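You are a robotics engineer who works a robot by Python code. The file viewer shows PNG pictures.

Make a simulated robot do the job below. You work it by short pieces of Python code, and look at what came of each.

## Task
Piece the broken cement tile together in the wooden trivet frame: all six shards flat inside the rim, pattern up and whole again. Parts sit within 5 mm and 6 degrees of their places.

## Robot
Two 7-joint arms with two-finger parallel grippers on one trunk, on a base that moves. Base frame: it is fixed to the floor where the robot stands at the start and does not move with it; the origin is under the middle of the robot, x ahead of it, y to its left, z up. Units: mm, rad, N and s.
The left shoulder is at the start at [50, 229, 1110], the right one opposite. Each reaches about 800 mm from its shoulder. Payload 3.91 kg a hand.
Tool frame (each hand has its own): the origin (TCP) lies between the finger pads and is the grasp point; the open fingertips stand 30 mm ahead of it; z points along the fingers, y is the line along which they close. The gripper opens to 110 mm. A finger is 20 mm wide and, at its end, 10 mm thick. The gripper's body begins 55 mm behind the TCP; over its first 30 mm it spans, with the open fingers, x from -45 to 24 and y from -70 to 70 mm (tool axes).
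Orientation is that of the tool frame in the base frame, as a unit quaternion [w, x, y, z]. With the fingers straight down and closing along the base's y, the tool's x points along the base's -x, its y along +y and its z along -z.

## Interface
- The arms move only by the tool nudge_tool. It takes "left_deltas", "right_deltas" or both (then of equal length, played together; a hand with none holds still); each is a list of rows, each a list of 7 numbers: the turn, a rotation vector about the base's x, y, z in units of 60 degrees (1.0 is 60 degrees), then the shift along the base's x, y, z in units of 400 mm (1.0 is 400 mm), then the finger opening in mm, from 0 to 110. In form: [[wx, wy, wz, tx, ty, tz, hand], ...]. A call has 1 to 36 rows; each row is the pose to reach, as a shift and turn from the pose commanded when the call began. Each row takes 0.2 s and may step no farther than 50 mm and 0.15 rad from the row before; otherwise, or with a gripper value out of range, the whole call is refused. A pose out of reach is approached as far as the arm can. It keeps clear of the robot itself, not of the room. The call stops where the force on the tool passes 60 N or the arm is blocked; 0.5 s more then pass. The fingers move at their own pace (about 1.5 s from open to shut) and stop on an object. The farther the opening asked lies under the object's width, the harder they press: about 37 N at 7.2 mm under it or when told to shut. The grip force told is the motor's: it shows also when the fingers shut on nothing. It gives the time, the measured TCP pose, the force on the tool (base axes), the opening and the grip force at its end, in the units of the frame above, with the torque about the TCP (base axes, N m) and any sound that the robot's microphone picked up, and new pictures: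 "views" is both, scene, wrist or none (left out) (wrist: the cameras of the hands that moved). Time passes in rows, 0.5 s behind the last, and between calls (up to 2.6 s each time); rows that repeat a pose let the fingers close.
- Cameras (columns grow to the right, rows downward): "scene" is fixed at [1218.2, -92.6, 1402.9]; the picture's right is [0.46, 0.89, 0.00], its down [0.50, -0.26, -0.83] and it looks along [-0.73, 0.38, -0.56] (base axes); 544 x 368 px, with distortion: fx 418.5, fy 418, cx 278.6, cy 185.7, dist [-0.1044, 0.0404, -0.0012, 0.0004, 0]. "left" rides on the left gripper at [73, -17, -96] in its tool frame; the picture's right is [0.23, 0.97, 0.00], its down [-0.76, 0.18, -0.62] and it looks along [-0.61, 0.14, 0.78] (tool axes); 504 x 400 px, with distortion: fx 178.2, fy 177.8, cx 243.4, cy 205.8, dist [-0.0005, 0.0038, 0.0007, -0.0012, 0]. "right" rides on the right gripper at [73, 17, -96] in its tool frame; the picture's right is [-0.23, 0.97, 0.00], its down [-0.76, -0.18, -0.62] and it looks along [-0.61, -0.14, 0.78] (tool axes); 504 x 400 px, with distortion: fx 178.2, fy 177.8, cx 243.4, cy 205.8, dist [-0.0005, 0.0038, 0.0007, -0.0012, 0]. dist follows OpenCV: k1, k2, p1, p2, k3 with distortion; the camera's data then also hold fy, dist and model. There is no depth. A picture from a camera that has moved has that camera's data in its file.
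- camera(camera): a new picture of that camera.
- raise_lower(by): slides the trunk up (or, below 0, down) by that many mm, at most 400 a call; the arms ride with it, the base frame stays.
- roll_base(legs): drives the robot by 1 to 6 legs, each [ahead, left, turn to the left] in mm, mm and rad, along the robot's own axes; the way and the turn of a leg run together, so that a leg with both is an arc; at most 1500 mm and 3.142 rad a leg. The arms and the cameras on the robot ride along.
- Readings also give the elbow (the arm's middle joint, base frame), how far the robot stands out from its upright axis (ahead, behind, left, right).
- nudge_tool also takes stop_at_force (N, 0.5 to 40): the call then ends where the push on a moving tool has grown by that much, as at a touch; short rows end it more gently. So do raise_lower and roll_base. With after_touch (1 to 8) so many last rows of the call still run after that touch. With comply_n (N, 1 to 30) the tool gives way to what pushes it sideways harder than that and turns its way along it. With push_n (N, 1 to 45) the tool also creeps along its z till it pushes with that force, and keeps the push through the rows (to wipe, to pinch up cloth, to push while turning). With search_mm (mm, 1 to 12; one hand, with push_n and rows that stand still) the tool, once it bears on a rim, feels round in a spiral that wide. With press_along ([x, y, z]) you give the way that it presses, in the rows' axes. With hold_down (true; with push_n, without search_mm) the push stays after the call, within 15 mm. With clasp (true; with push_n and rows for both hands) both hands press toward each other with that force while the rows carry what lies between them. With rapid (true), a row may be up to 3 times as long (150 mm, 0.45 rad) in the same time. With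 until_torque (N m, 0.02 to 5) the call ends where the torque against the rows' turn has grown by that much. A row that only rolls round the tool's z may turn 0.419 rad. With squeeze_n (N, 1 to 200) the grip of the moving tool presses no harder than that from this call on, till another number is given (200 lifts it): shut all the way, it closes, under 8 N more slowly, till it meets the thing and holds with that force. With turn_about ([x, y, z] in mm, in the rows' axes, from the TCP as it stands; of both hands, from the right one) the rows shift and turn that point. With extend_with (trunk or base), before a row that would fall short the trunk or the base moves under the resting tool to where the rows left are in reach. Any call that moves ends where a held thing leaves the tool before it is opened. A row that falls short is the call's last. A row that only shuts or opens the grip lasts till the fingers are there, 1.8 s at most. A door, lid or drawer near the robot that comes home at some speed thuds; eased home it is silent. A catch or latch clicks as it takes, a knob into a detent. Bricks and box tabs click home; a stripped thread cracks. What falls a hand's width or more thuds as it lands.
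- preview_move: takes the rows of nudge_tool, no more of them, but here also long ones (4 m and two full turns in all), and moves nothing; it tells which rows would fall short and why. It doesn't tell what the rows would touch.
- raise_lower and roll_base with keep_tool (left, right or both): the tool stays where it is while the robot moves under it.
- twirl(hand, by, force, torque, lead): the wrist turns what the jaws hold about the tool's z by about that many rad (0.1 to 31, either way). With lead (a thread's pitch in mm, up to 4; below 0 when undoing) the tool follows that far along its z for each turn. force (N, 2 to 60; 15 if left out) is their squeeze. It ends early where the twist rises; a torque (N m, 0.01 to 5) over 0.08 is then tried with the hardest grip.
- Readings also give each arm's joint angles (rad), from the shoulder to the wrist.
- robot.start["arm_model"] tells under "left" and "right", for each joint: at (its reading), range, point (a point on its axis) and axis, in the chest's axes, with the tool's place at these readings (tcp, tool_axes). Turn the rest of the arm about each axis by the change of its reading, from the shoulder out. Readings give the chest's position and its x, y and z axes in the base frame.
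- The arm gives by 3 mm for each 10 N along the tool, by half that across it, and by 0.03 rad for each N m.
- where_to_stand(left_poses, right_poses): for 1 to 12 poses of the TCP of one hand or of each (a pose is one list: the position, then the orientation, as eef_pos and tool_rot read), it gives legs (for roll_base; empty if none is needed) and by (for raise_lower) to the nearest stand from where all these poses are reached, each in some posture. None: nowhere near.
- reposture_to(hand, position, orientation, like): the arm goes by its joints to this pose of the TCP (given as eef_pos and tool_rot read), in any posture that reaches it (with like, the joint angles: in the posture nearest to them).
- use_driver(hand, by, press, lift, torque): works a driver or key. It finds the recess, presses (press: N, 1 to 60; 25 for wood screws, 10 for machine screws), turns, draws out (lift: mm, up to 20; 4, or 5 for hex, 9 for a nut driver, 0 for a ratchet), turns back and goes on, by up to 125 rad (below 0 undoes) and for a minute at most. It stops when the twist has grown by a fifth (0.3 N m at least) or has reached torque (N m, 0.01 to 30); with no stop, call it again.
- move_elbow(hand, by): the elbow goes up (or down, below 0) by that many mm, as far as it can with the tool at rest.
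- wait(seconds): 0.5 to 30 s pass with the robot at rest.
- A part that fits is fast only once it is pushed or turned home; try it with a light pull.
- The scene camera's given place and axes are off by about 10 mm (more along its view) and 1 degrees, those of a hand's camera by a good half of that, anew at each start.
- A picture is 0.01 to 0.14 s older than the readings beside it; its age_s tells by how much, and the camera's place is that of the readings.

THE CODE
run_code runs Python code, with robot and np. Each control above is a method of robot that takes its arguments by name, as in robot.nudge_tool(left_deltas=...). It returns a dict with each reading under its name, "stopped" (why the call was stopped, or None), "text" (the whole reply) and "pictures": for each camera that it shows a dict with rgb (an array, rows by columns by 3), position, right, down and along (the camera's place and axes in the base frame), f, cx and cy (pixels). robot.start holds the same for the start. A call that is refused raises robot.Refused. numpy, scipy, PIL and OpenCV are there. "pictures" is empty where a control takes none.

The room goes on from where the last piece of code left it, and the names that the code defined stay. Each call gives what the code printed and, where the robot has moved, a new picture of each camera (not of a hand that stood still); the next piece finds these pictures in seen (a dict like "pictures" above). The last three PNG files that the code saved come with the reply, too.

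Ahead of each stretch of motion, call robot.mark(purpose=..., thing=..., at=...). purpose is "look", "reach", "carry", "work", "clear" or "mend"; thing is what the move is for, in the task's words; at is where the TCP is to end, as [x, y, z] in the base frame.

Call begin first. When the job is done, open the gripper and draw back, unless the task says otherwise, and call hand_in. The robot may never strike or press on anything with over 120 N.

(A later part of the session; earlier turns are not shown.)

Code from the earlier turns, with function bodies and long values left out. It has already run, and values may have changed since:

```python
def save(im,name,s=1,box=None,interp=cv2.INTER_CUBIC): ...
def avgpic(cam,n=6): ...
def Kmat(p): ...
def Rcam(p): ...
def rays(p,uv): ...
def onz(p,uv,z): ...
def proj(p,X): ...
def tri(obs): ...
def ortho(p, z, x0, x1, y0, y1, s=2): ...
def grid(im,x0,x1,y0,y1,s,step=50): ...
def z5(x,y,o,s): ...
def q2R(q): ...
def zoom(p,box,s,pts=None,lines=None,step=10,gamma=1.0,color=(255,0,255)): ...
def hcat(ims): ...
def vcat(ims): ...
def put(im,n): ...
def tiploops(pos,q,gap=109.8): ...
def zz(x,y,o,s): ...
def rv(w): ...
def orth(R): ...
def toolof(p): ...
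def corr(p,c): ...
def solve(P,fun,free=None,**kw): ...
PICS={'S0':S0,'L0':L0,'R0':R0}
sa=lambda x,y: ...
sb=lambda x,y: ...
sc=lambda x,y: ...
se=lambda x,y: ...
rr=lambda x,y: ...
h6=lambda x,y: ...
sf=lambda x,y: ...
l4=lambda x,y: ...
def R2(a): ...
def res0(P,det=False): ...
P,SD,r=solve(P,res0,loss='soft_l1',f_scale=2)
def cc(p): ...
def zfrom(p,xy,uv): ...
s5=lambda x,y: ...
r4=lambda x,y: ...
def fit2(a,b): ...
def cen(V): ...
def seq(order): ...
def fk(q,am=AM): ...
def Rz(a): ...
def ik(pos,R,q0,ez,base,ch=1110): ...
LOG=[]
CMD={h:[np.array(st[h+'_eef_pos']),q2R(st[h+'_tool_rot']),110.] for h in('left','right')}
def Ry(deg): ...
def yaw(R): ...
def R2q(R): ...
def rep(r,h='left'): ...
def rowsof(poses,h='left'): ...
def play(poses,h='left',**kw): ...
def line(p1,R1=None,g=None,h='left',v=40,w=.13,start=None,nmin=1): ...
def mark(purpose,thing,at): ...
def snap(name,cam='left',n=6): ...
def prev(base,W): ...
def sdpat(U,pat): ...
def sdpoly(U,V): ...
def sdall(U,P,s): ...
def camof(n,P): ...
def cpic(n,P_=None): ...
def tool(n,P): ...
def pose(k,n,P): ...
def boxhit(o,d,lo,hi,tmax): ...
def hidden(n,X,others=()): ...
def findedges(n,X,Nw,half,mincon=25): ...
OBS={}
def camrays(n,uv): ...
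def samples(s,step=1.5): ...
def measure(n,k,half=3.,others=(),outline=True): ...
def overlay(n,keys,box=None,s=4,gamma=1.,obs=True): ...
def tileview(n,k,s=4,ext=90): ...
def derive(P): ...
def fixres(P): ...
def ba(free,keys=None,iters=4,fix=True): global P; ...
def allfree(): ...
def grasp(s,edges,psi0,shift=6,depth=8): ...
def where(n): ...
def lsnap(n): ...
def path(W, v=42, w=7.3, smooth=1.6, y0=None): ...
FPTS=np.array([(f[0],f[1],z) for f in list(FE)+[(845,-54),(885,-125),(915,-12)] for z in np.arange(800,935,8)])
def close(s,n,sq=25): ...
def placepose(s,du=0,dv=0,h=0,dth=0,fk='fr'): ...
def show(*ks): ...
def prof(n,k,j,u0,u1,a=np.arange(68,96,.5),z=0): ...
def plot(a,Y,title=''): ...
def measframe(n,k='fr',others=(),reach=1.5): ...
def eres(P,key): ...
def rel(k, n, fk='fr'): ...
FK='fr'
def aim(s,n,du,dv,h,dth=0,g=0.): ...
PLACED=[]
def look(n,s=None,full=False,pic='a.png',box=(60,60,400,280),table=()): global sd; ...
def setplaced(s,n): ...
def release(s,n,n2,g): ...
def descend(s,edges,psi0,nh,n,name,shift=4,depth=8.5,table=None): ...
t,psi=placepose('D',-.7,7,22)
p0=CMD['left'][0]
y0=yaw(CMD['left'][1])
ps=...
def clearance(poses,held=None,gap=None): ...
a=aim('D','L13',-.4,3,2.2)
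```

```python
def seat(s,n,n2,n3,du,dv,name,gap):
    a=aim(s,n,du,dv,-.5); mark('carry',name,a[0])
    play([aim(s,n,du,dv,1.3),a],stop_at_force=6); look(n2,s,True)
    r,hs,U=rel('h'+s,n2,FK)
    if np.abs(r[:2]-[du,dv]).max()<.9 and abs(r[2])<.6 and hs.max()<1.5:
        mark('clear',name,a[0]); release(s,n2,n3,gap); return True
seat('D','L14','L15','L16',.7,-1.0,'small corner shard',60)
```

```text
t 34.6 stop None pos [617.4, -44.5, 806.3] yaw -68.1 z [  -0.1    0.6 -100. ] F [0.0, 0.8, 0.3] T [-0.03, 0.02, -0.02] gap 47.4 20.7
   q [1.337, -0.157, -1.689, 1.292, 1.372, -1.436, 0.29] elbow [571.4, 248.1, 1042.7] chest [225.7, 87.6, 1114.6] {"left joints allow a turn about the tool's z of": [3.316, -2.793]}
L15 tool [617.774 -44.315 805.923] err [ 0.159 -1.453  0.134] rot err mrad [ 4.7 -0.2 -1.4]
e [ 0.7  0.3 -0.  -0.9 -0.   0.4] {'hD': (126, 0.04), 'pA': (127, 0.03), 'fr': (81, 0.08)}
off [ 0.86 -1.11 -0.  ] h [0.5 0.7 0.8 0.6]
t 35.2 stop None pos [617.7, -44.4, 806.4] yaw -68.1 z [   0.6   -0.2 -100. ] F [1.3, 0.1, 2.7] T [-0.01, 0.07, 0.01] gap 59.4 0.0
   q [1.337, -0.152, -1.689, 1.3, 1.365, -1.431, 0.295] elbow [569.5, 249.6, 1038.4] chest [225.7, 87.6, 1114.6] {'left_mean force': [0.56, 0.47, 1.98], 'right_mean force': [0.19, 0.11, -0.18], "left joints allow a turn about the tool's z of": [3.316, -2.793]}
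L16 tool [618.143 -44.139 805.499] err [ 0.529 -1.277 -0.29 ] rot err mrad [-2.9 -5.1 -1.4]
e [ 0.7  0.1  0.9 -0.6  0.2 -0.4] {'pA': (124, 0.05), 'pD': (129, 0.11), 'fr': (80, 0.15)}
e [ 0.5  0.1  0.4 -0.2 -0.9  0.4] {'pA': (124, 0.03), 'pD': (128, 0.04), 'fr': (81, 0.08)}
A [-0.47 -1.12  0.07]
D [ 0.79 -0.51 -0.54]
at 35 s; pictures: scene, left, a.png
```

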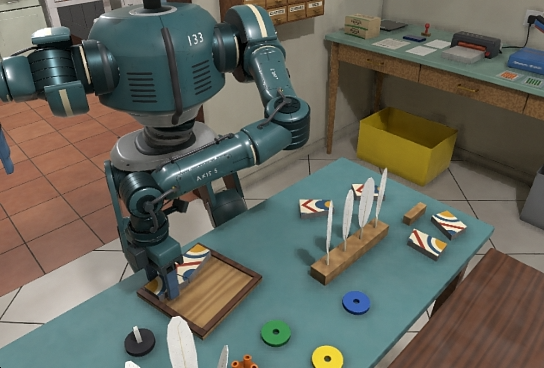

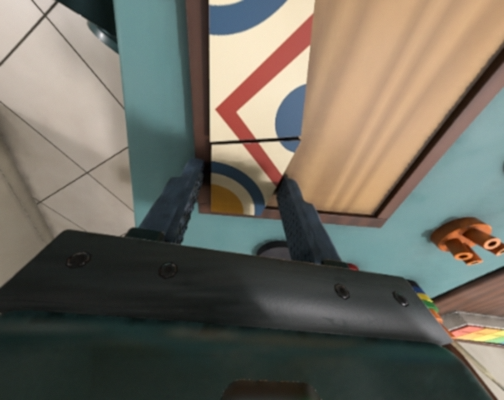

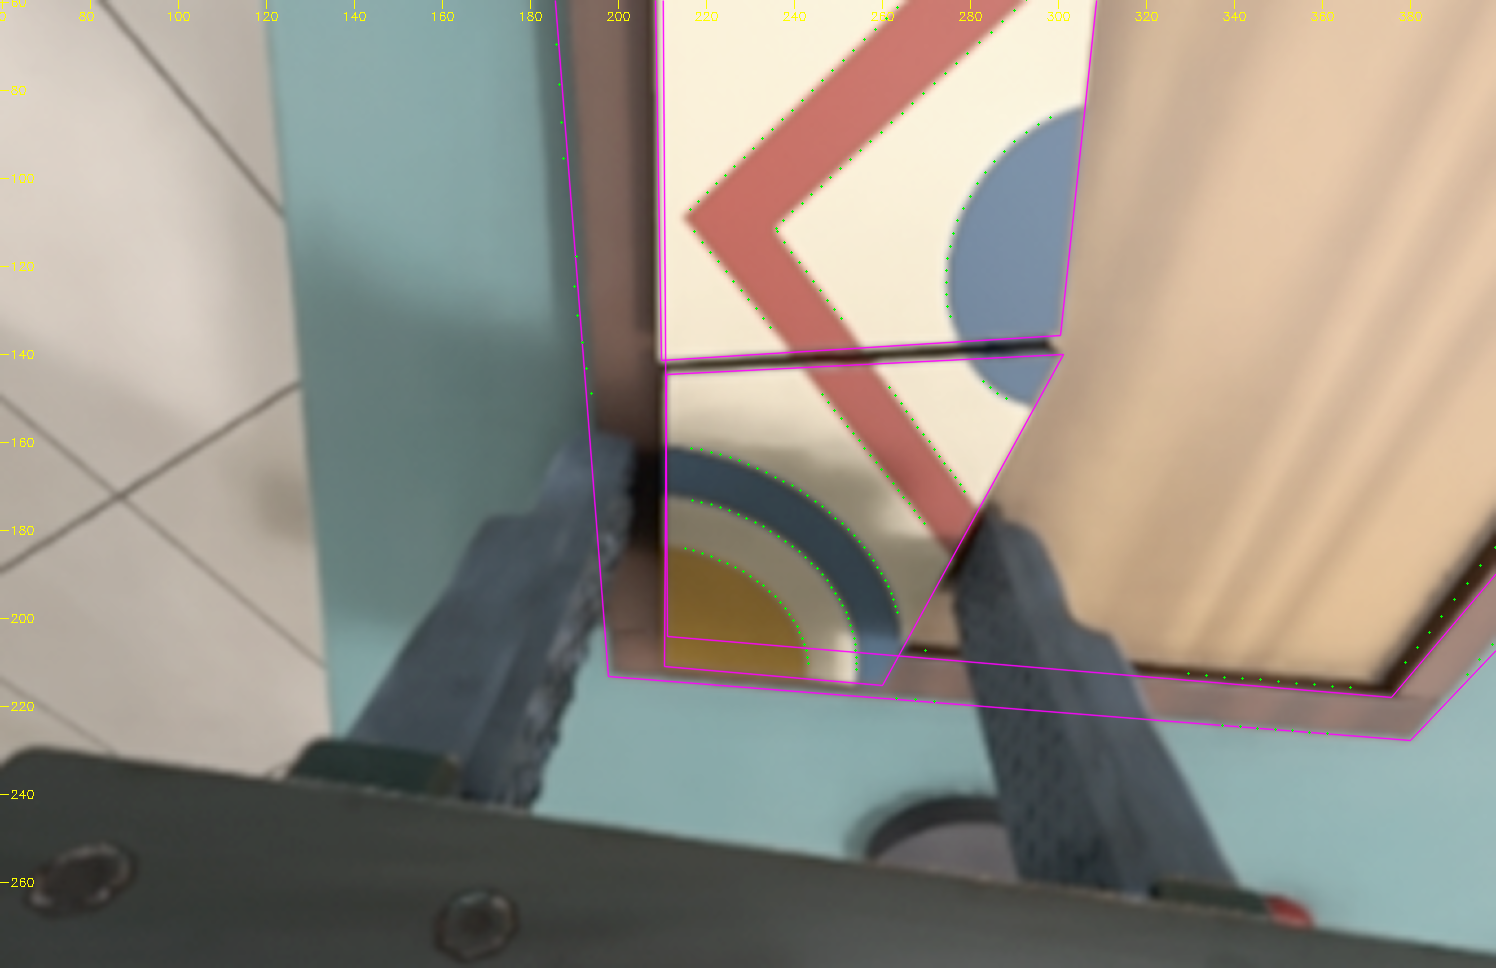

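```python
EP=[0]
def epoch(keep=()):
    global FK
    EP[0]+=1; new='f%d'%EP[0]; P[new]=P[FK][:3].copy()
    for (n,k) in list(OBS):
        if n in keep:
            if k==FK: OBS[n,new]=OBS.pop((n,k))
        elif k[0]=='p' and len(k)==2: P[k+str(EP[0])]=P[k].copy(); OBS[n,k+str(EP[0])]=OBS.pop((n,k))
    FK=new
def status(n):
    print('frame',P[FK][:2],np.degrees(P[FK][2]).round(2),{a:rel('p'+a,n,FK)[0].round(2).tolist() for a in PLACED})
epoch(['L16']); sd=ba(allfree(),iters=3); status('L16'); show('fr','th','rim','zf','zt')
g,psi,w=grasp('E',(1,3),-63,shift=4,depth=7); print(g,psi,w)
p0=CMD['left'][0]; y0=yaw(CMD['left'][1])
ps=path([(*p0[:2],840,y0,60,20),(680,170,1010,y0,100),(735,440,1015,psi,100),(g[0]+5,g[1]+3,995,psi,100),(g[0]+3,g[1],875,psi,100,35)])
print(len(ps),clearance(ps),clearance([(g,Ry(psi),100)])); assert clearance(ps).min()>15
mark('reach','far middle corner shard',ps[-1][0])
play(ps); look('L17',None,True,table='EF'); snap('S6','scene')
put(overlay('L17',['tE','tF'],(0,0,504,300),3),'a.png');put(overlay('S6',['pA','pD',FK],None,7),'b.png')
```

```text
frame [639.078  23.197] 28.72 {'A': [0.01, -0.46, 0.12], 'D': [1.2, 0.17, -0.48]}
fr [640.852  23.406   0.502  87.627  75.681] [0.24 0.22 0.   0.18 0.14]
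th 15.292 [0.25]
rim 5.141 [0.16]
zf 774.002 [0.44]
zt 774.642 [0.42]
 edge 1 len 43.6 finger centre at 30.8
 edge 3 len 50.9 finger centre at 27.1
[751.085 503.066 797.642] -62.81366850047257 77.51930766451204
22 [143. 143. 132. 133. 142. 139. 115.  86.  65.  47.  35.  37.  37.  40.  38.  37.  34.  36.  31.  30.  22.  21.] [19.]
t 40.0 stop None pos [754.6, 502.2, 874.0] yaw -62.8 z [  -0.1    0.3 -100. ] F [-0.2, -0.3, 0.6] T [0.02, -0.01, -0.01] gap 99.6 0.1
   q [1.431, 0.991, -1.51, 1.272, 1.513, -1.496, -0.813] elbow [460.7, 563.9, 1091.6] chest [227.9, 88.6, 1112.8] {"left joints allow a turn about the tool's z of": [2.094, -3.84]}
L17 tool [754.594 501.073 873.842] err [ 0.509 -1.994 -1.158] rot err mrad [ 1.9  1.  -1.3]
e [ 0.3  0.6  0.   0.8 -0.5  0.3] {'tE': (236, 0.05), 'tF': (134, 0.07)}
at 40 s; pictures: scene, left, a.png, b.png
```

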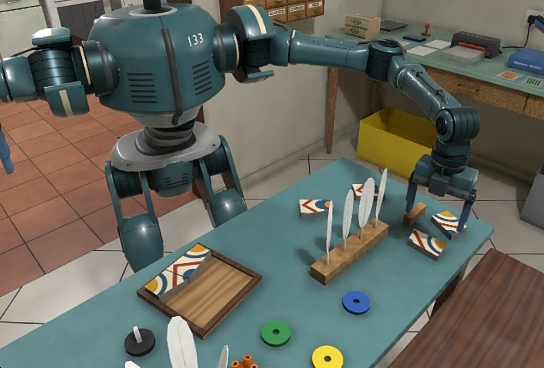

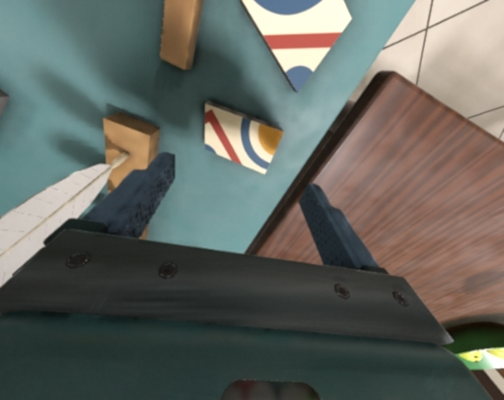

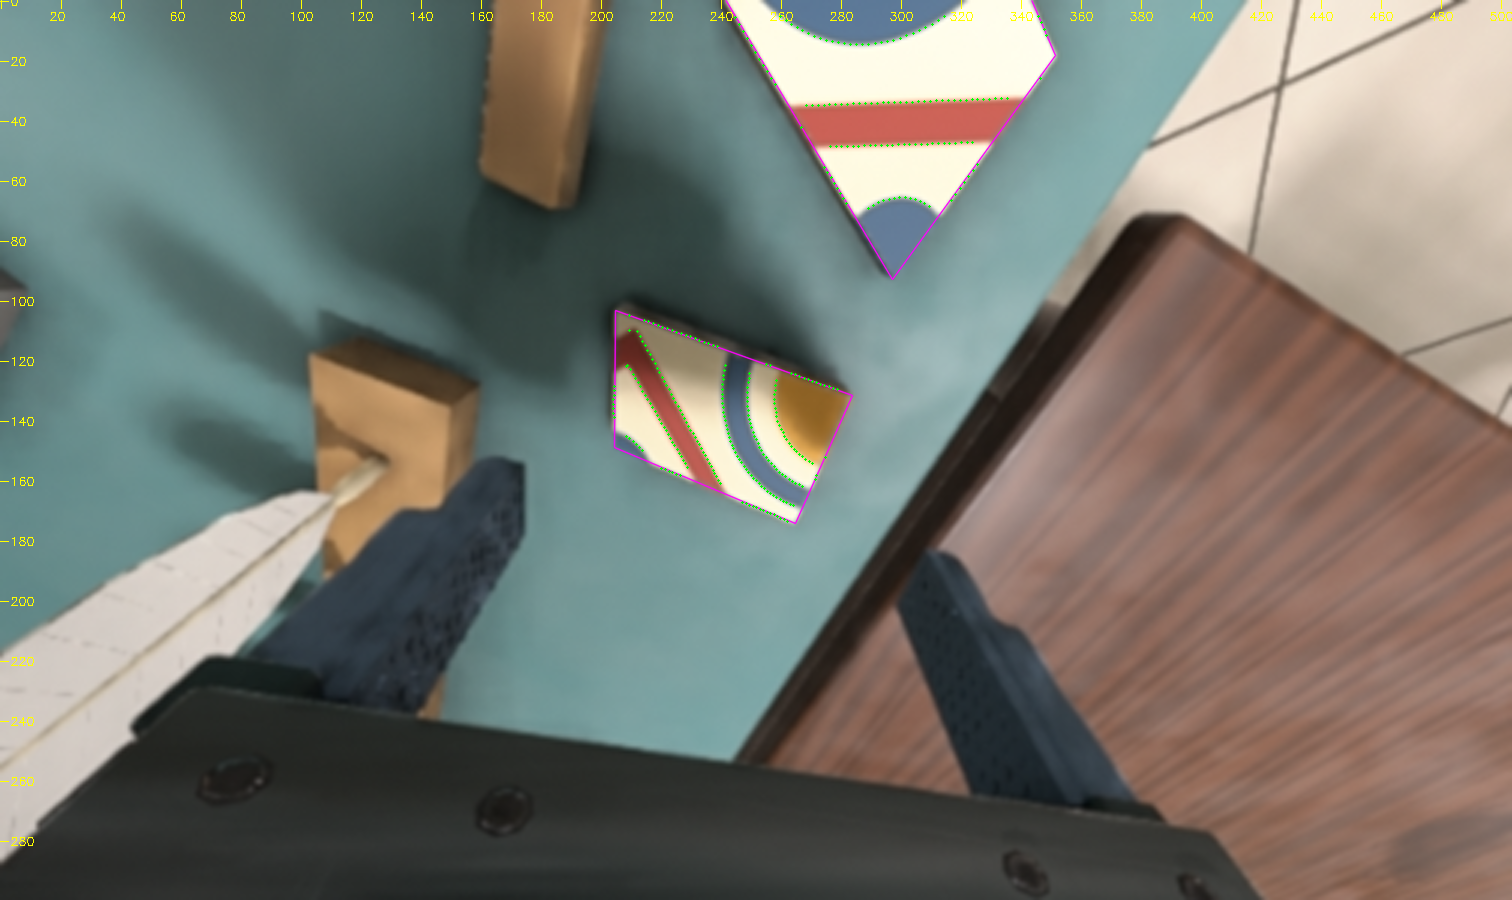

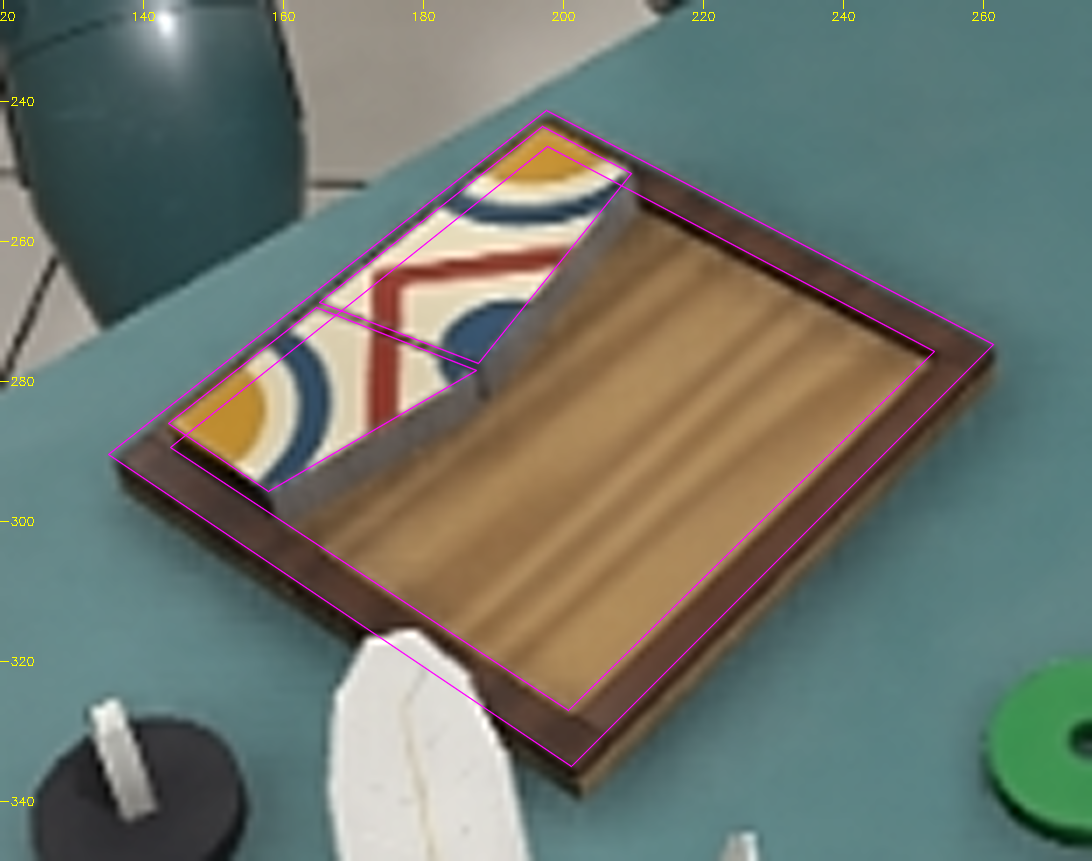

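```python
def addscene(n):
    ks=['p'+a for a in PLACED]; print([int(measure(n,k,others=ks,outline=False)) for k in ks],measframe(n,FK,others=ks))
addscene('S6'); sd=ba(allfree(),iters=3); status('L16'); show('fr','th','rim','zf','zt','cr','left')
def descend(s,edges,psi0,nh,n,name,shift=4,depth=7,table=None,gap=None):
    g,psi,w=grasp(s,edges,psi0,shift,depth); t,R=tool(nh,P); c=PICS[nh]['cmd']; gap=gap or CMD['left'][2]
    gc=g-(t-c[0])*.3; print(g,psi,w)
    mark('reach',name,g)
    ps=path([(*gc[:2],gc[2]+25,psi,gap,32),(*gc,psi,gap,14)],smooth=1.2,y0=psi+(yaw(c[1])-psi+180)%360-180); print(clearance(ps))
    play(ps); look(n,None,False,table=table or s); put(overlay(n,['t'+s],(100,80,400,260),4),'a.png')
    t,R=tool(n,P); print('hand - grasp',t-g)
    return (n,'t'+s) in OBS and len(OBS[n,'t'+s]['I'])>100 and np.abs(eres(P,(n,'t'+s))).mean()<.3 and np.linalg.norm(t-g)<3
ok=descend('E',(1,3),-63,'L17','L18','far middle corner shard',shift=2,table='EF',gap=96); print(ok)
if ok: sd=ba(allfree(),iters=2); close('E','L19')
```

```text
[170, 128] 124
frame [640.03   23.325] 28.74 {'A': [-0.09, -0.56, 0.11], 'D': [1.09, 0.06, -0.49]}
fr [640.735  23.459   0.502  87.672  75.692] [0.23 0.21 0.   0.17 0.14]
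th 15.341 [0.25]
rim 5.112 [0.16]
zf 774.027 [0.44]
zt 774.604 [0.41]
cr [  5.836  -0.174 -20.988   0.213  19.003  -0.075 -16.682  -0.216  30.856  -0.109   0.458   0.338] [0.05 0.   0.1  0.   0.24 0.   0.3  0.01 0.12 0.   0.03 0.11]
left [-0.028 -0.648  8.269 -0.972  4.427 -1.335] [0.18 0.23 0.37 0.73 0.79 0.82]
 edge 1 len 43.6 finger centre at 28.8
 edge 3 len 50.9 finger centre at 29.1
[750.151 504.633 797.604] -62.81460668149296 77.81269230664067
[23. 22. 21. 21. 21.]
t 41.3 stop None pos [749.6, 503.5, 798.0] yaw -62.8 z [  -0.1    0.3 -100. ] F [-0.4, 0.4, 0.3] T [-0.01, 0.0, -0.01] gap 96.6 0.0
   q [1.283, 0.965, -1.522, 1.222, 1.478, -1.34, -0.833] elbow [462.2, 559.9, 1060.6] chest [227.9, 88.6, 1112.8] {"left joints allow a turn about the tool's z of": [2.094, -3.84]}
L18 tool [748.236 503.345 799.62 ] err [-1.648 -1.666  1.665] rot err mrad [ 2.7  0.5 -1.4]
e [ 0.8  0.8 -1.5 -0.3 -0.5  0.3] {'tE': (248, 0.07), 'tF': (104, 0.05)}
hand - grasp [-1.05  -0.518  0.547]
True
t 42.6 stop None pos [749.7, 503.5, 798.1] yaw -62.8 z [  -0.1    0.3 -100. ] F [-0.2, -0.3, 0.1] T [-0.03, -0.05, 0.01] gap 77.2 22.1
   q [1.283, 0.965, -1.522, 1.222, 1.478, -1.34, -0.833] elbow [462.2, 559.9, 1060.6] chest [227.9, 88.5, 1112.8] {'left_mean force': [0.05, 0.26, 0.12], 'right_mean force': [-0.05, -0.01, -0.02], "left joints allow a turn about the tool's z of": [2.094, -3.84]}
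L19 tool [748.4   503.375 799.735] err [-1.483 -1.636  1.78 ] rot err mrad [ 3.1 -0.2 -1.5]
in hand [ 45.615 -38.398   1.487 -25.012  -1.628  -2.633] -> [ 46.116 -40.297   1.487 -23.897  -1.922   1.924] [0.21 0.2  0.   0.26 7.3  6.84] 217 0.1765429407959239
at 43 s; pictures: scene, left, a.png
```

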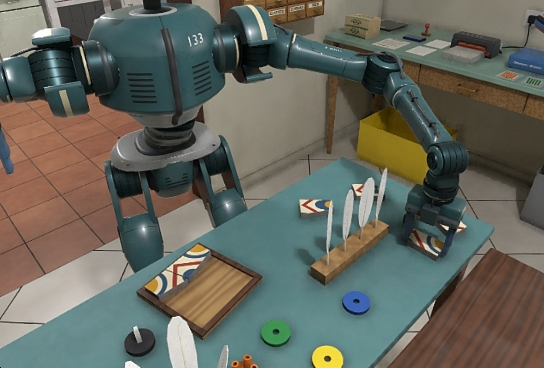

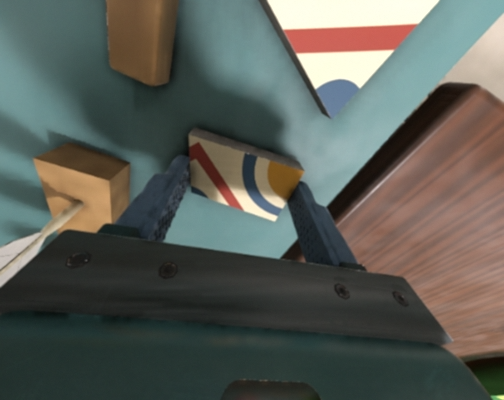

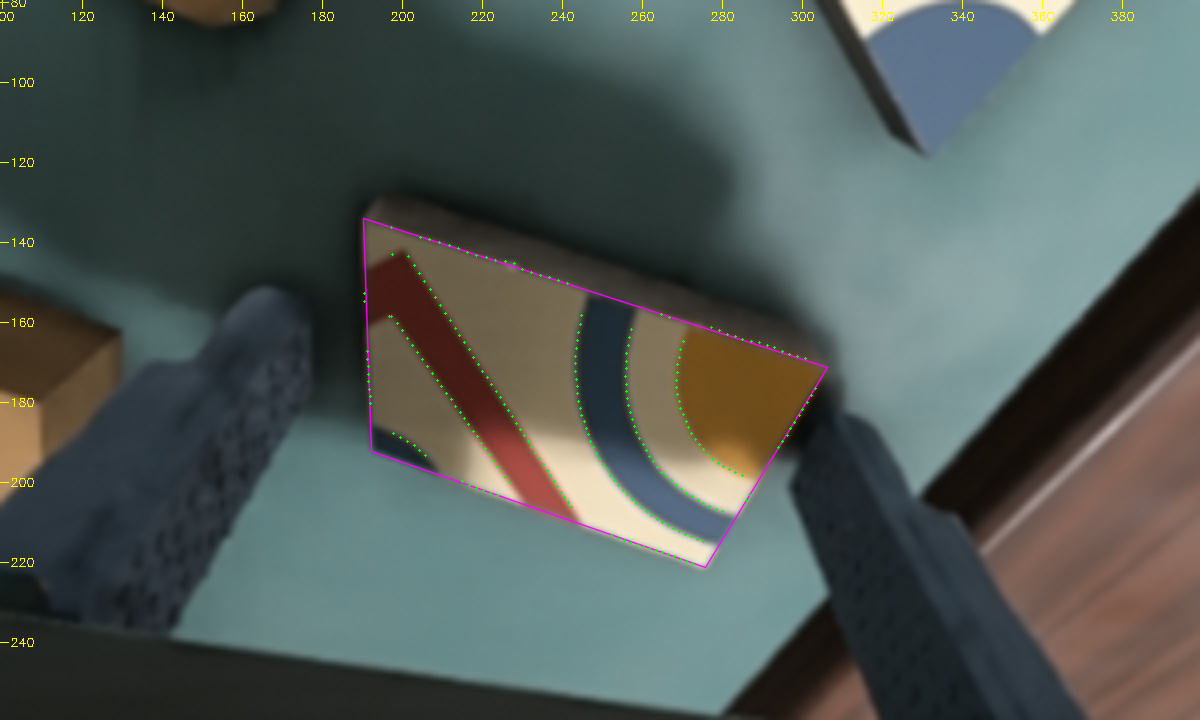

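```python
t,psi=placepose('E',-1.5,-2,20,fk=FK); print(t,psi)
p0=CMD['left'][0]; y0=yaw(CMD['left'][1])
ps=path([(p0[0]+2,p0[1],830,y0,0,22),(p0[0]+25,p0[1]-5,960,y0-15,0),(785,420,1020,y0-30,0),(750,200,1015,y0-62,0),(t[0],t[1],t[2]+30,psi,0),(*t,psi,0,18)])
print(len(ps),clearance(ps,'E',77)); assert clearance(ps,'E',77).min()>15
mark('carry','far middle corner shard',t)
play(ps); look('L20','E',True); status('L20')
```

```text
[698.243  15.639 828.19 ] -146.43126511201487
22 [29. 30. 33. 39. 53. 49. 51. 58. 53. 39. 37. 32. 32. 32. 48. 77. 94. 95. 82. 80. 80. 80.]
t 47.5 stop None pos [698.0, 15.8, 827.9] yaw -146.0 z [   0.1    0.2 -100. ] F [-1.6, 0.8, -1.7] T [0.01, -0.01, 0.02] gap 77.2 21.8
   q [1.381, -0.021, -1.62, 1.197, 1.407, -1.463, -1.314] elbow [581.0, 288.2, 1056.0] chest [226.7, 88.4, 1113.6] {"left joints allow a turn about the tool's z of": [1.571, -4.363]}
L20 tool [697.439  16.527 827.259] err [-0.804  0.888 -0.93 ] rot err mrad [ 0.4 -0.3  7.3]
e [ 0.8 -0.2  0.3  0.3  0.3  1.3] {'hE': (173, 0.05), 'pA': (33, 0.12), 'pD': (89, 0.06), 'f1': (107, 0.16)}
off [-1.84 -1.3   0.63] h [19.3 19.5 19.5 19.3]
frame [639.813  23.516] 28.64 {'A': [-0.04, -0.77, 0.19], 'D': [1.14, -0.05, -0.4]}
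at 47 s; pictures: scene, left, a.png
```

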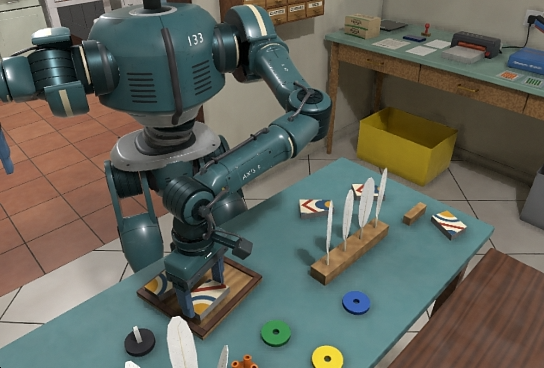

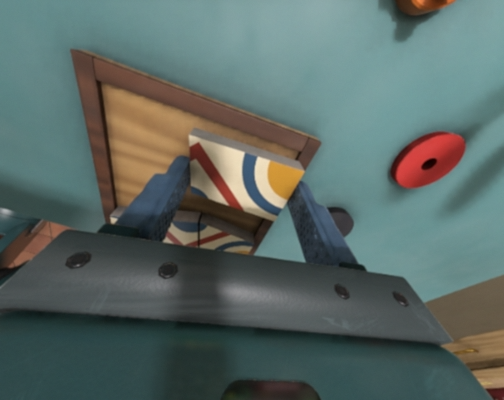

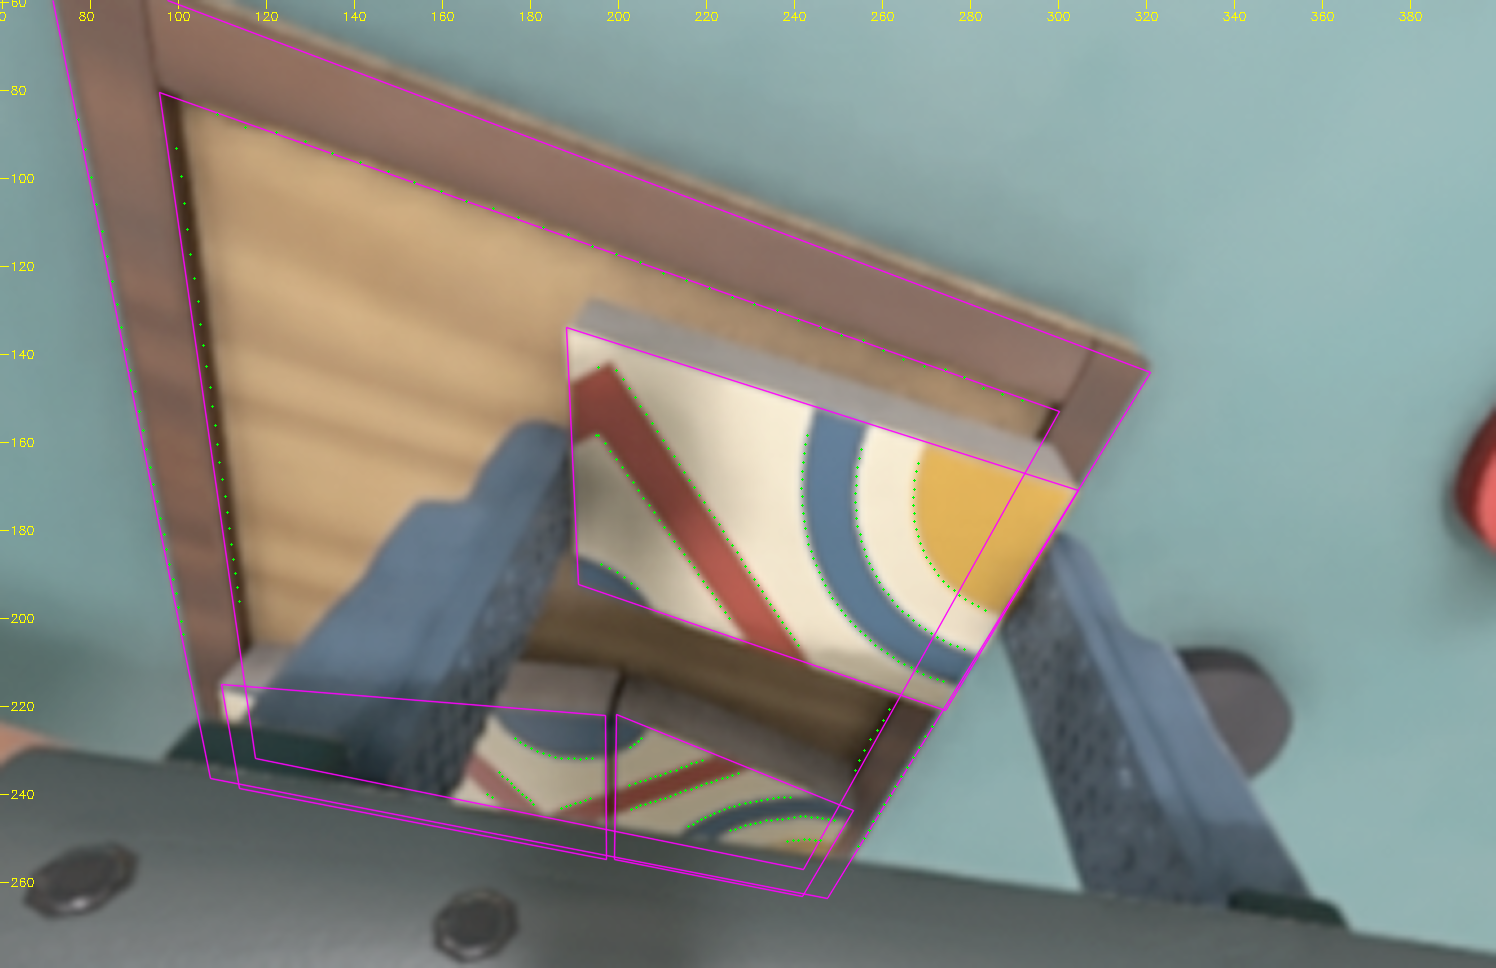

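```python
a=aim('E','L20',-.8,-.7,2.2)
mark('carry','far middle corner shard',a[0])
play([aim('E','L20',-1.4,-1.1,13,.3),aim('E','L20',-1,-.9,6.5),a],stop_at_force=6); look('L21','E',True)
r,hs,U=rel('hE','L21',FK)
if LOG[-1]['stopped'] is None and hs.max()<3.8: seat('E','L21','L22','L23',.9,1.2,'far middle corner shard',90)
status('L21')
```

```text
t 48.6 stop None pos [699.2, 14.3, 810.8] yaw -147.1 z [   0.7   -0.2 -100. ] F [0.9, 0.6, -1.6] T [-0.01, 0.03, 0.02] gap 77.2 21.6
   q [1.353, -0.031, -1.634, 1.175, 1.382, -1.431, -1.339] elbow [577.8, 289.3, 1044.9] chest [226.7, 88.3, 1113.6] {"left joints allow a turn about the tool's z of": [1.571, -4.363]}
L21 tool [698.482  14.288 810.828] err [-0.784 -0.743 -0.161] rot err mrad [-2.5 -6.   0. ]
e [ 0.4 -0.2  0.4  0.1 -0.2  0.6] {'hE': (173, 0.05), 'pD': (15, 0.21), 'f1': (88, 0.1)}
off [ 0.66 -1.66 -0.42] h [3.3 3.1 3.  3.1]
t 49.3 stop None pos [701.4, 15.0, 807.7] yaw -146.4 z [   0.1    0.2 -100. ] F [0.3, 0.7, -0.7] T [0.0, -0.08, 0.05] gap 77.2 21.5
   q [1.346, -0.038, -1.634, 1.148, 1.386, -1.433, -1.347] elbow [577.2, 282.9, 1042.1] chest [226.6, 88.4, 1113.6] {"left joints allow a turn about the tool's z of": [1.571, -4.712]}
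L22 tool [701.202  13.738 808.366] err [-0.692 -2.435  1.018] rot err mrad [0.2 1.5 2.5]
e [-0.1  0.5  0.1  0.8  0.3 -0.7] {'hE': (173, 0.04), 'f1': (86, 0.06), 'pD': (5, 0.28)}
off [1.13 0.33 0.06] h [0.2 0.5 0.5 0.2]
t 49.9 stop None pos [701.3, 14.9, 807.6] yaw -146.4 z [   0.4    0.1 -100. ] F [0.3, 0.2, 0.5] T [0.01, 0.01, 0.0] gap 90.1 0.0
   q [1.346, -0.038, -1.634, 1.15, 1.384, -1.431, -1.346] elbow [577.2, 282.9, 1042.1] chest [226.6, 88.3, 1113.6] {'left_mean force': [-0.09, 0.01, -0.16], 'right_mean force': [-0.16, -0.09, 0.25], "left joints allow a turn about the tool's z of": [1.571, -4.712]}
L23 tool [701.062  13.536 808.292] err [-0.832 -2.637  0.944] rot err mrad [-0.9  0.8  2.4]
e [-0.1  0.6 -0.1  1.2  0.4  0.5] {'pE': (173, 0.06), 'f1': (81, 0.09), 'pD': (5, 0.17)}
e [-0.1  0.4 -0.   1.  -0.1 -0.1] {'pE': (173, 0.05), 'f1': (81, 0.06), 'pD': (5, 0.2)}
A [ 0.04 -0.86  0.22]
D [ 1.26 -0.06 -0.44]
E [1.27 0.1  0.17]
frame [639.743  23.491] 28.61 {'A': [0.04, -0.86, 0.22], 'D': [1.26, -0.06, -0.44], 'E': [1.27, 0.1, 0.17]}
at 50 s; pictures: scene, left, a.png
```

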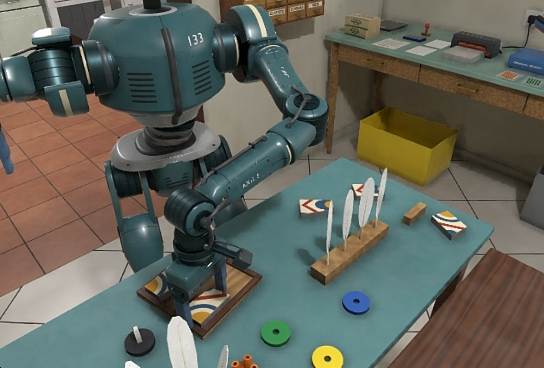

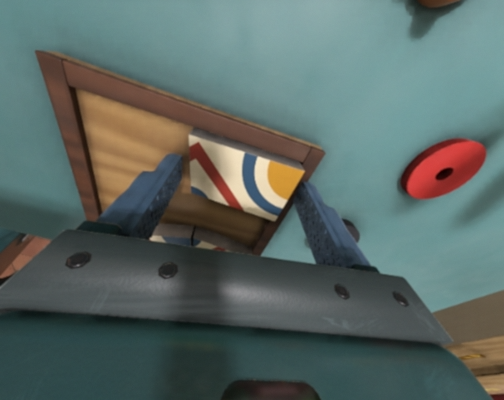

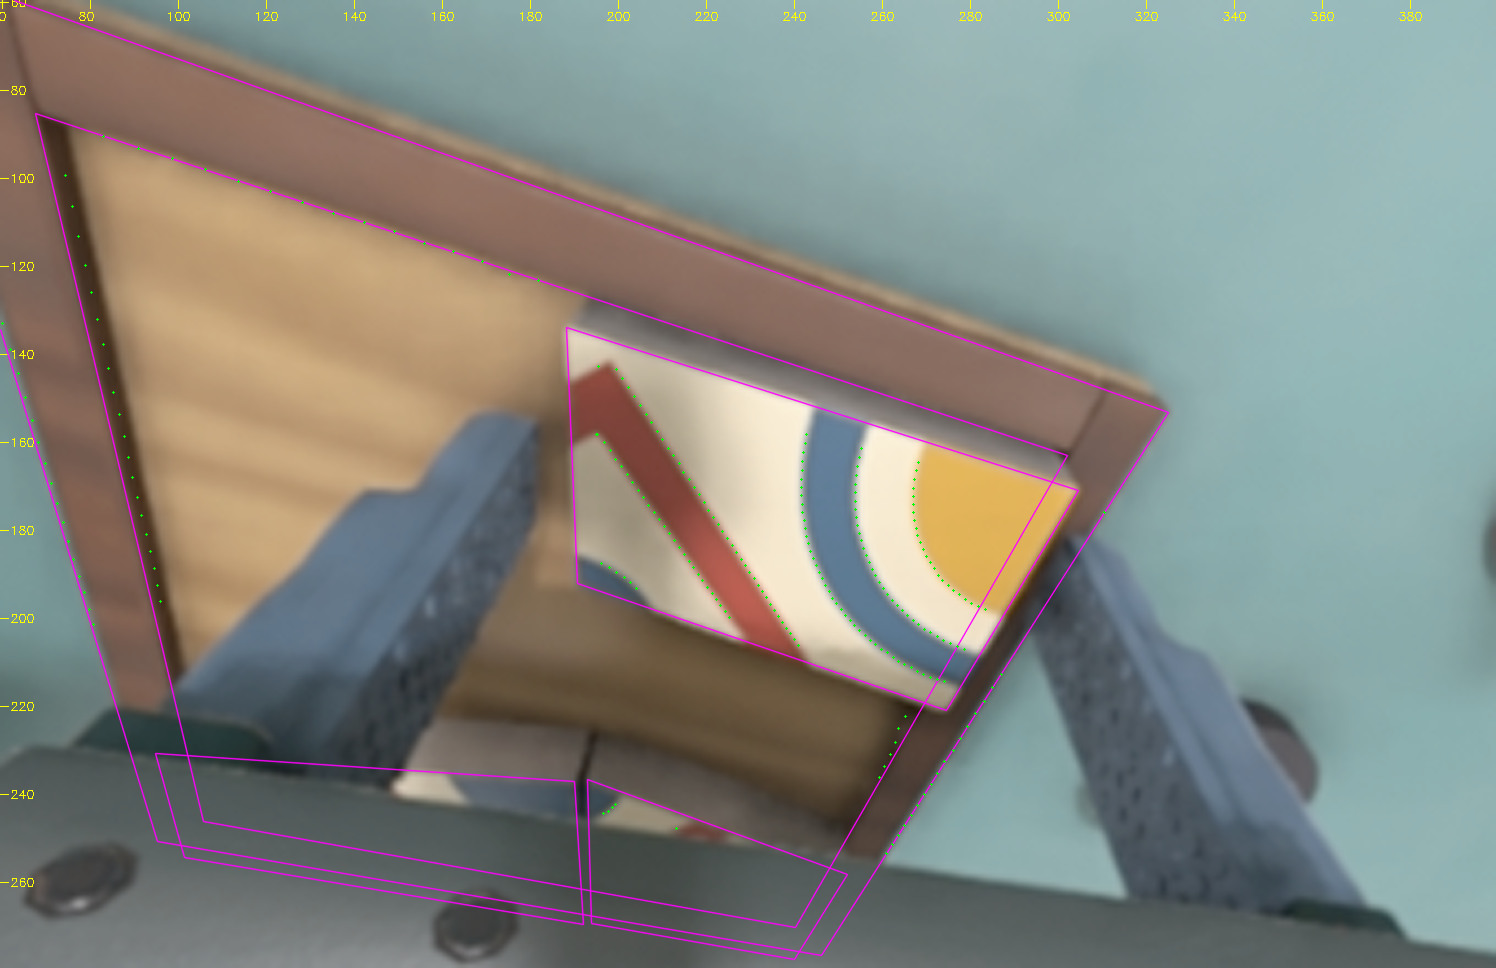

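```python
g,psi,w=grasp('C',(0,2),-17,shift=3,depth=7); print(g,psi,w)
p0=CMD['left'][0]; y0=yaw(CMD['left'][1])
ps=path([(*p0[:2],842,y0,90,20),(570,200,885,y0+55,90),(g[0],g[1],865,psi,90)])
print(len(ps),clearance(ps)); assert clearance(ps).min()>15
pv=robot.preview_move(left_deltas=rowsof(ps+[(g,Ry(psi),90)]))['text']; print(pv); assert pv.startswith('every')
mark('reach','smaller middle shard',ps[-1][0])
play(ps); look('L24',None,False,table='CBF'); snap('S7','scene'); addscene('S7'); sd=ba(allfree(),iters=2); status('L23')
put(overlay('L24',['tC','tB','tF'],(0,0,504,300),3),'a.png');put(overlay('S7',['p'+a for a in PLACED]+[FK],None,7),'b.png')
```

```text
edge 0 len 54.6 finger centre at 33.2
 edge 2 len 49.3 finger centre at 35.7
[523.183 510.377 797.567] -16.35974993916284 68.91239131260939
22 [ 72.  73.  82.  93.  67.  58.  49.  57.  81.  74.  70.  69.  66.  60.  54.  53.  45.  59.  71.  86.  98. 102.]
every row is in reach
t 54.7 stop None pos [522.1, 510.5, 865.8] yaw -16.2 z [   0.    0. -100.] F [1.0, 0.8, 0.0] T [-0.04, -0.01, -0.01] gap 90.1 0.1
   q [1.255, 1.719, -1.492, 2.182, 1.473, -1.351, 0.195] elbow [254.9, 630.2, 1127.3] chest [226.6, 88.4, 1113.2] {"left joints allow a turn about the tool's z of": [3.142, -2.793]}
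L24 tool [523.339 510.327 865.767] err [ 0.157 -0.049  0.767] rot err mrad [-1.9 -2.1  2.8]
e [-0.3  0.3  0.6  0.5  0.6 -0.7] {'tC': (214, 0.08), 'tB': (207, 0.07), 'tF': (65, 0.08)}
[170, 128, 164] 91
frame [639.811  23.521] 28.6 {'A': [0.01, -0.92, 0.23], 'D': [1.24, -0.11, -0.43], 'E': [1.25, 0.17, 0.18]}
at 55 s; pictures: scene, left, a.png, b.png
```

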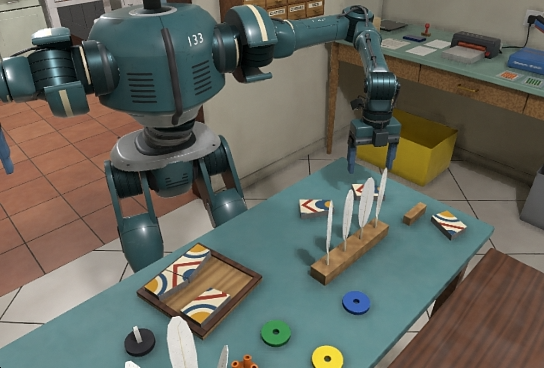

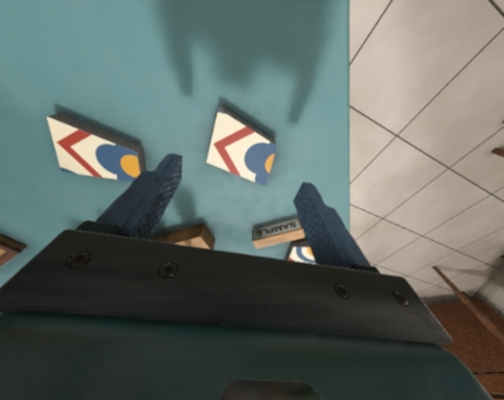

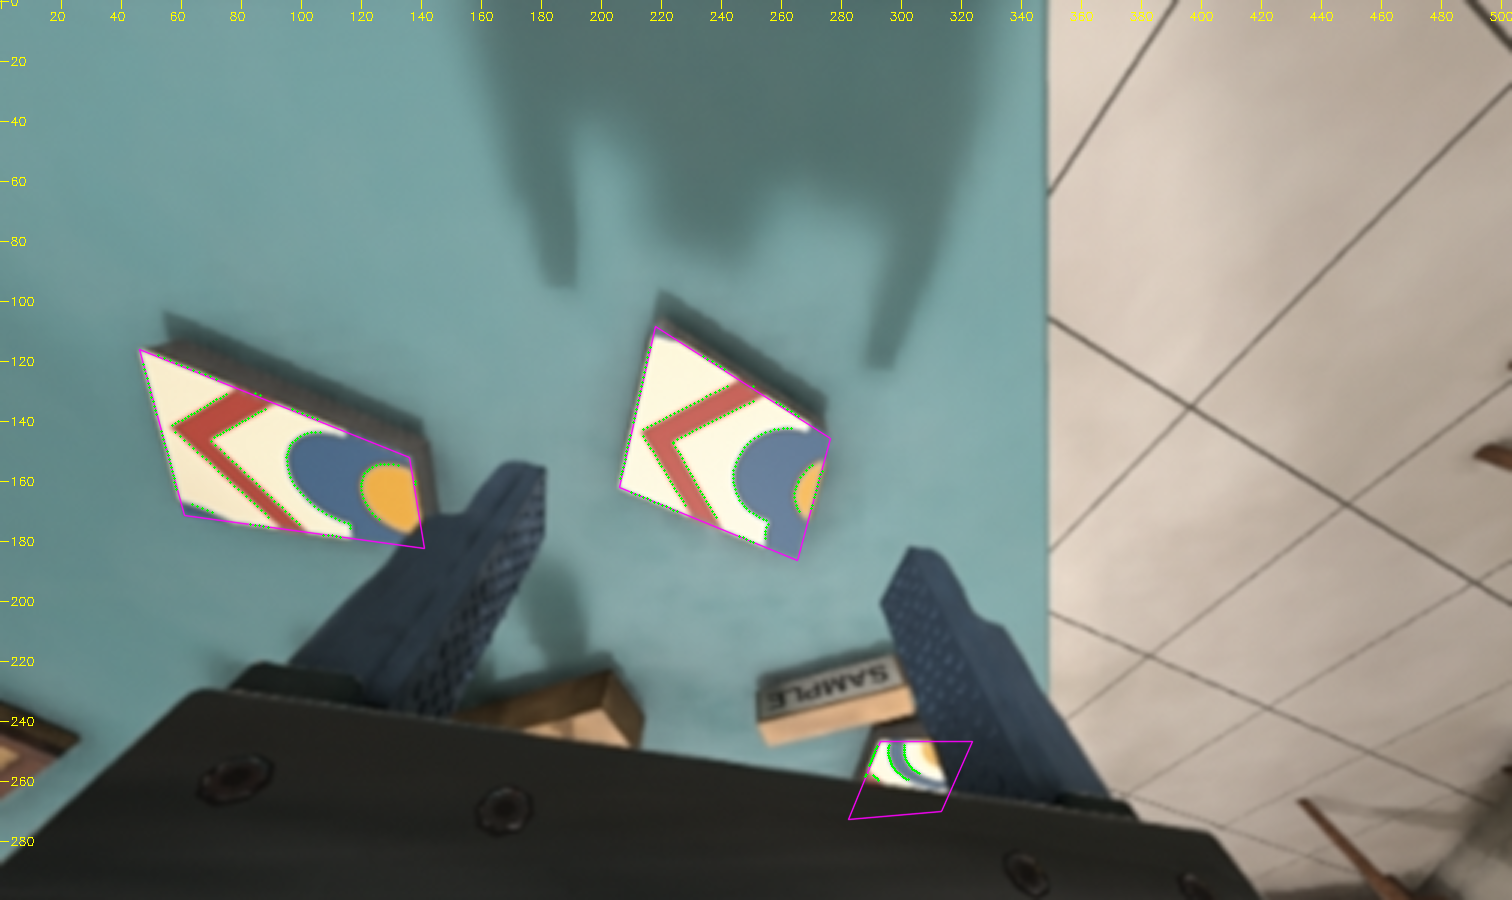

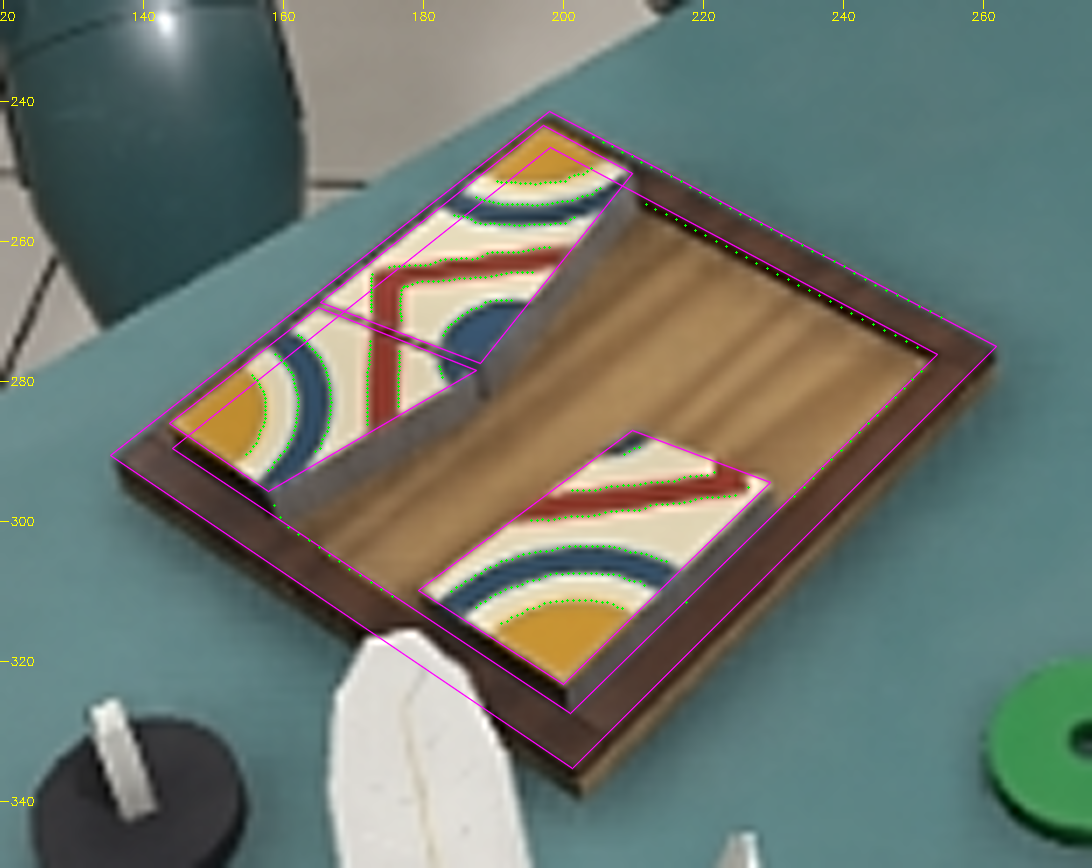

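```python
ok=descend('C',(0,2),-17,'L24','L25','smaller middle shard',shift=10,depth=7.3,table='CB'); print(ok)
if ok: sd=ba(allfree(),iters=2); close('C','L26'); show('cr')
```

```text
edge 0 len 54.7 finger centre at 26.2
 edge 2 len 49.5 finger centre at 42.8
[516.389 512.27  797.268] -16.616138243124453 67.71066915976522
[104. 108. 109. 109. 109.]
t 56.0 stop None pos [515.7, 511.2, 796.1] yaw -16.2 z [   0.    0. -100.] F [-0.6, -0.7, -1.0] T [0.02, 0.01, 0.01] gap 90.1 0.0
   q [1.124, 1.662, -1.611, 2.124, 1.337, -1.14, 0.23] elbow [270.1, 627.4, 1113.5] chest [226.6, 88.4, 1113.2] {"left joints allow a turn about the tool's z of": [3.142, -2.793]}
L25 tool [515.8   510.367 796.334] err [-0.636 -1.878 -0.588] rot err mrad [-0.4 -1.8  5.9]
e [-0.4  1.2  0.6  0.9  0.5  0.3] {'tC': (213, 0.08), 'tB': (101, 0.05)}
hand - grasp [-1.002 -0.554 -0.39 ]
True
t 57.4 stop None pos [515.7, 511.3, 796.2] yaw -16.2 z [   0.2   -0.  -100. ] F [-0.2, -0.7, -0.3] T [-0.02, 0.01, 0.02] gap 66.8 20.9
   q [1.124, 1.662, -1.611, 2.124, 1.337, -1.14, 0.23] elbow [270.1, 627.4, 1113.5] chest [226.6, 88.3, 1113.2] {'left_mean force': [-0.01, -0.05, -0.05], 'right_mean force': [-0.02, 0.18, 0.02], "left joints allow a turn about the tool's z of": [3.142, -2.793]}
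L26 tool [515.942 510.517 796.465] err [-0.494 -1.728 -0.457] rot err mrad [ 0.  -2.2  6.1]
in hand [ 12.822  41.737  -1.663 -21.926  -0.641   2.102] -> [ 13.323  40.042  -1.663 -22.032  -4.083   5.786] [0.19 0.06 0.   0.33 6.05 6.11] 185 0.07778702893026321
cr [  5.832  -0.173 -20.957   0.213  18.832  -0.079 -16.961  -0.213  30.866  -0.109   0.436   0.364] [0.04 0.   0.1  0.   0.11 0.   0.22 0.01 0.11 0.   0.03 0.1 ]
at 57 s; pictures: scene, left, a.png
```

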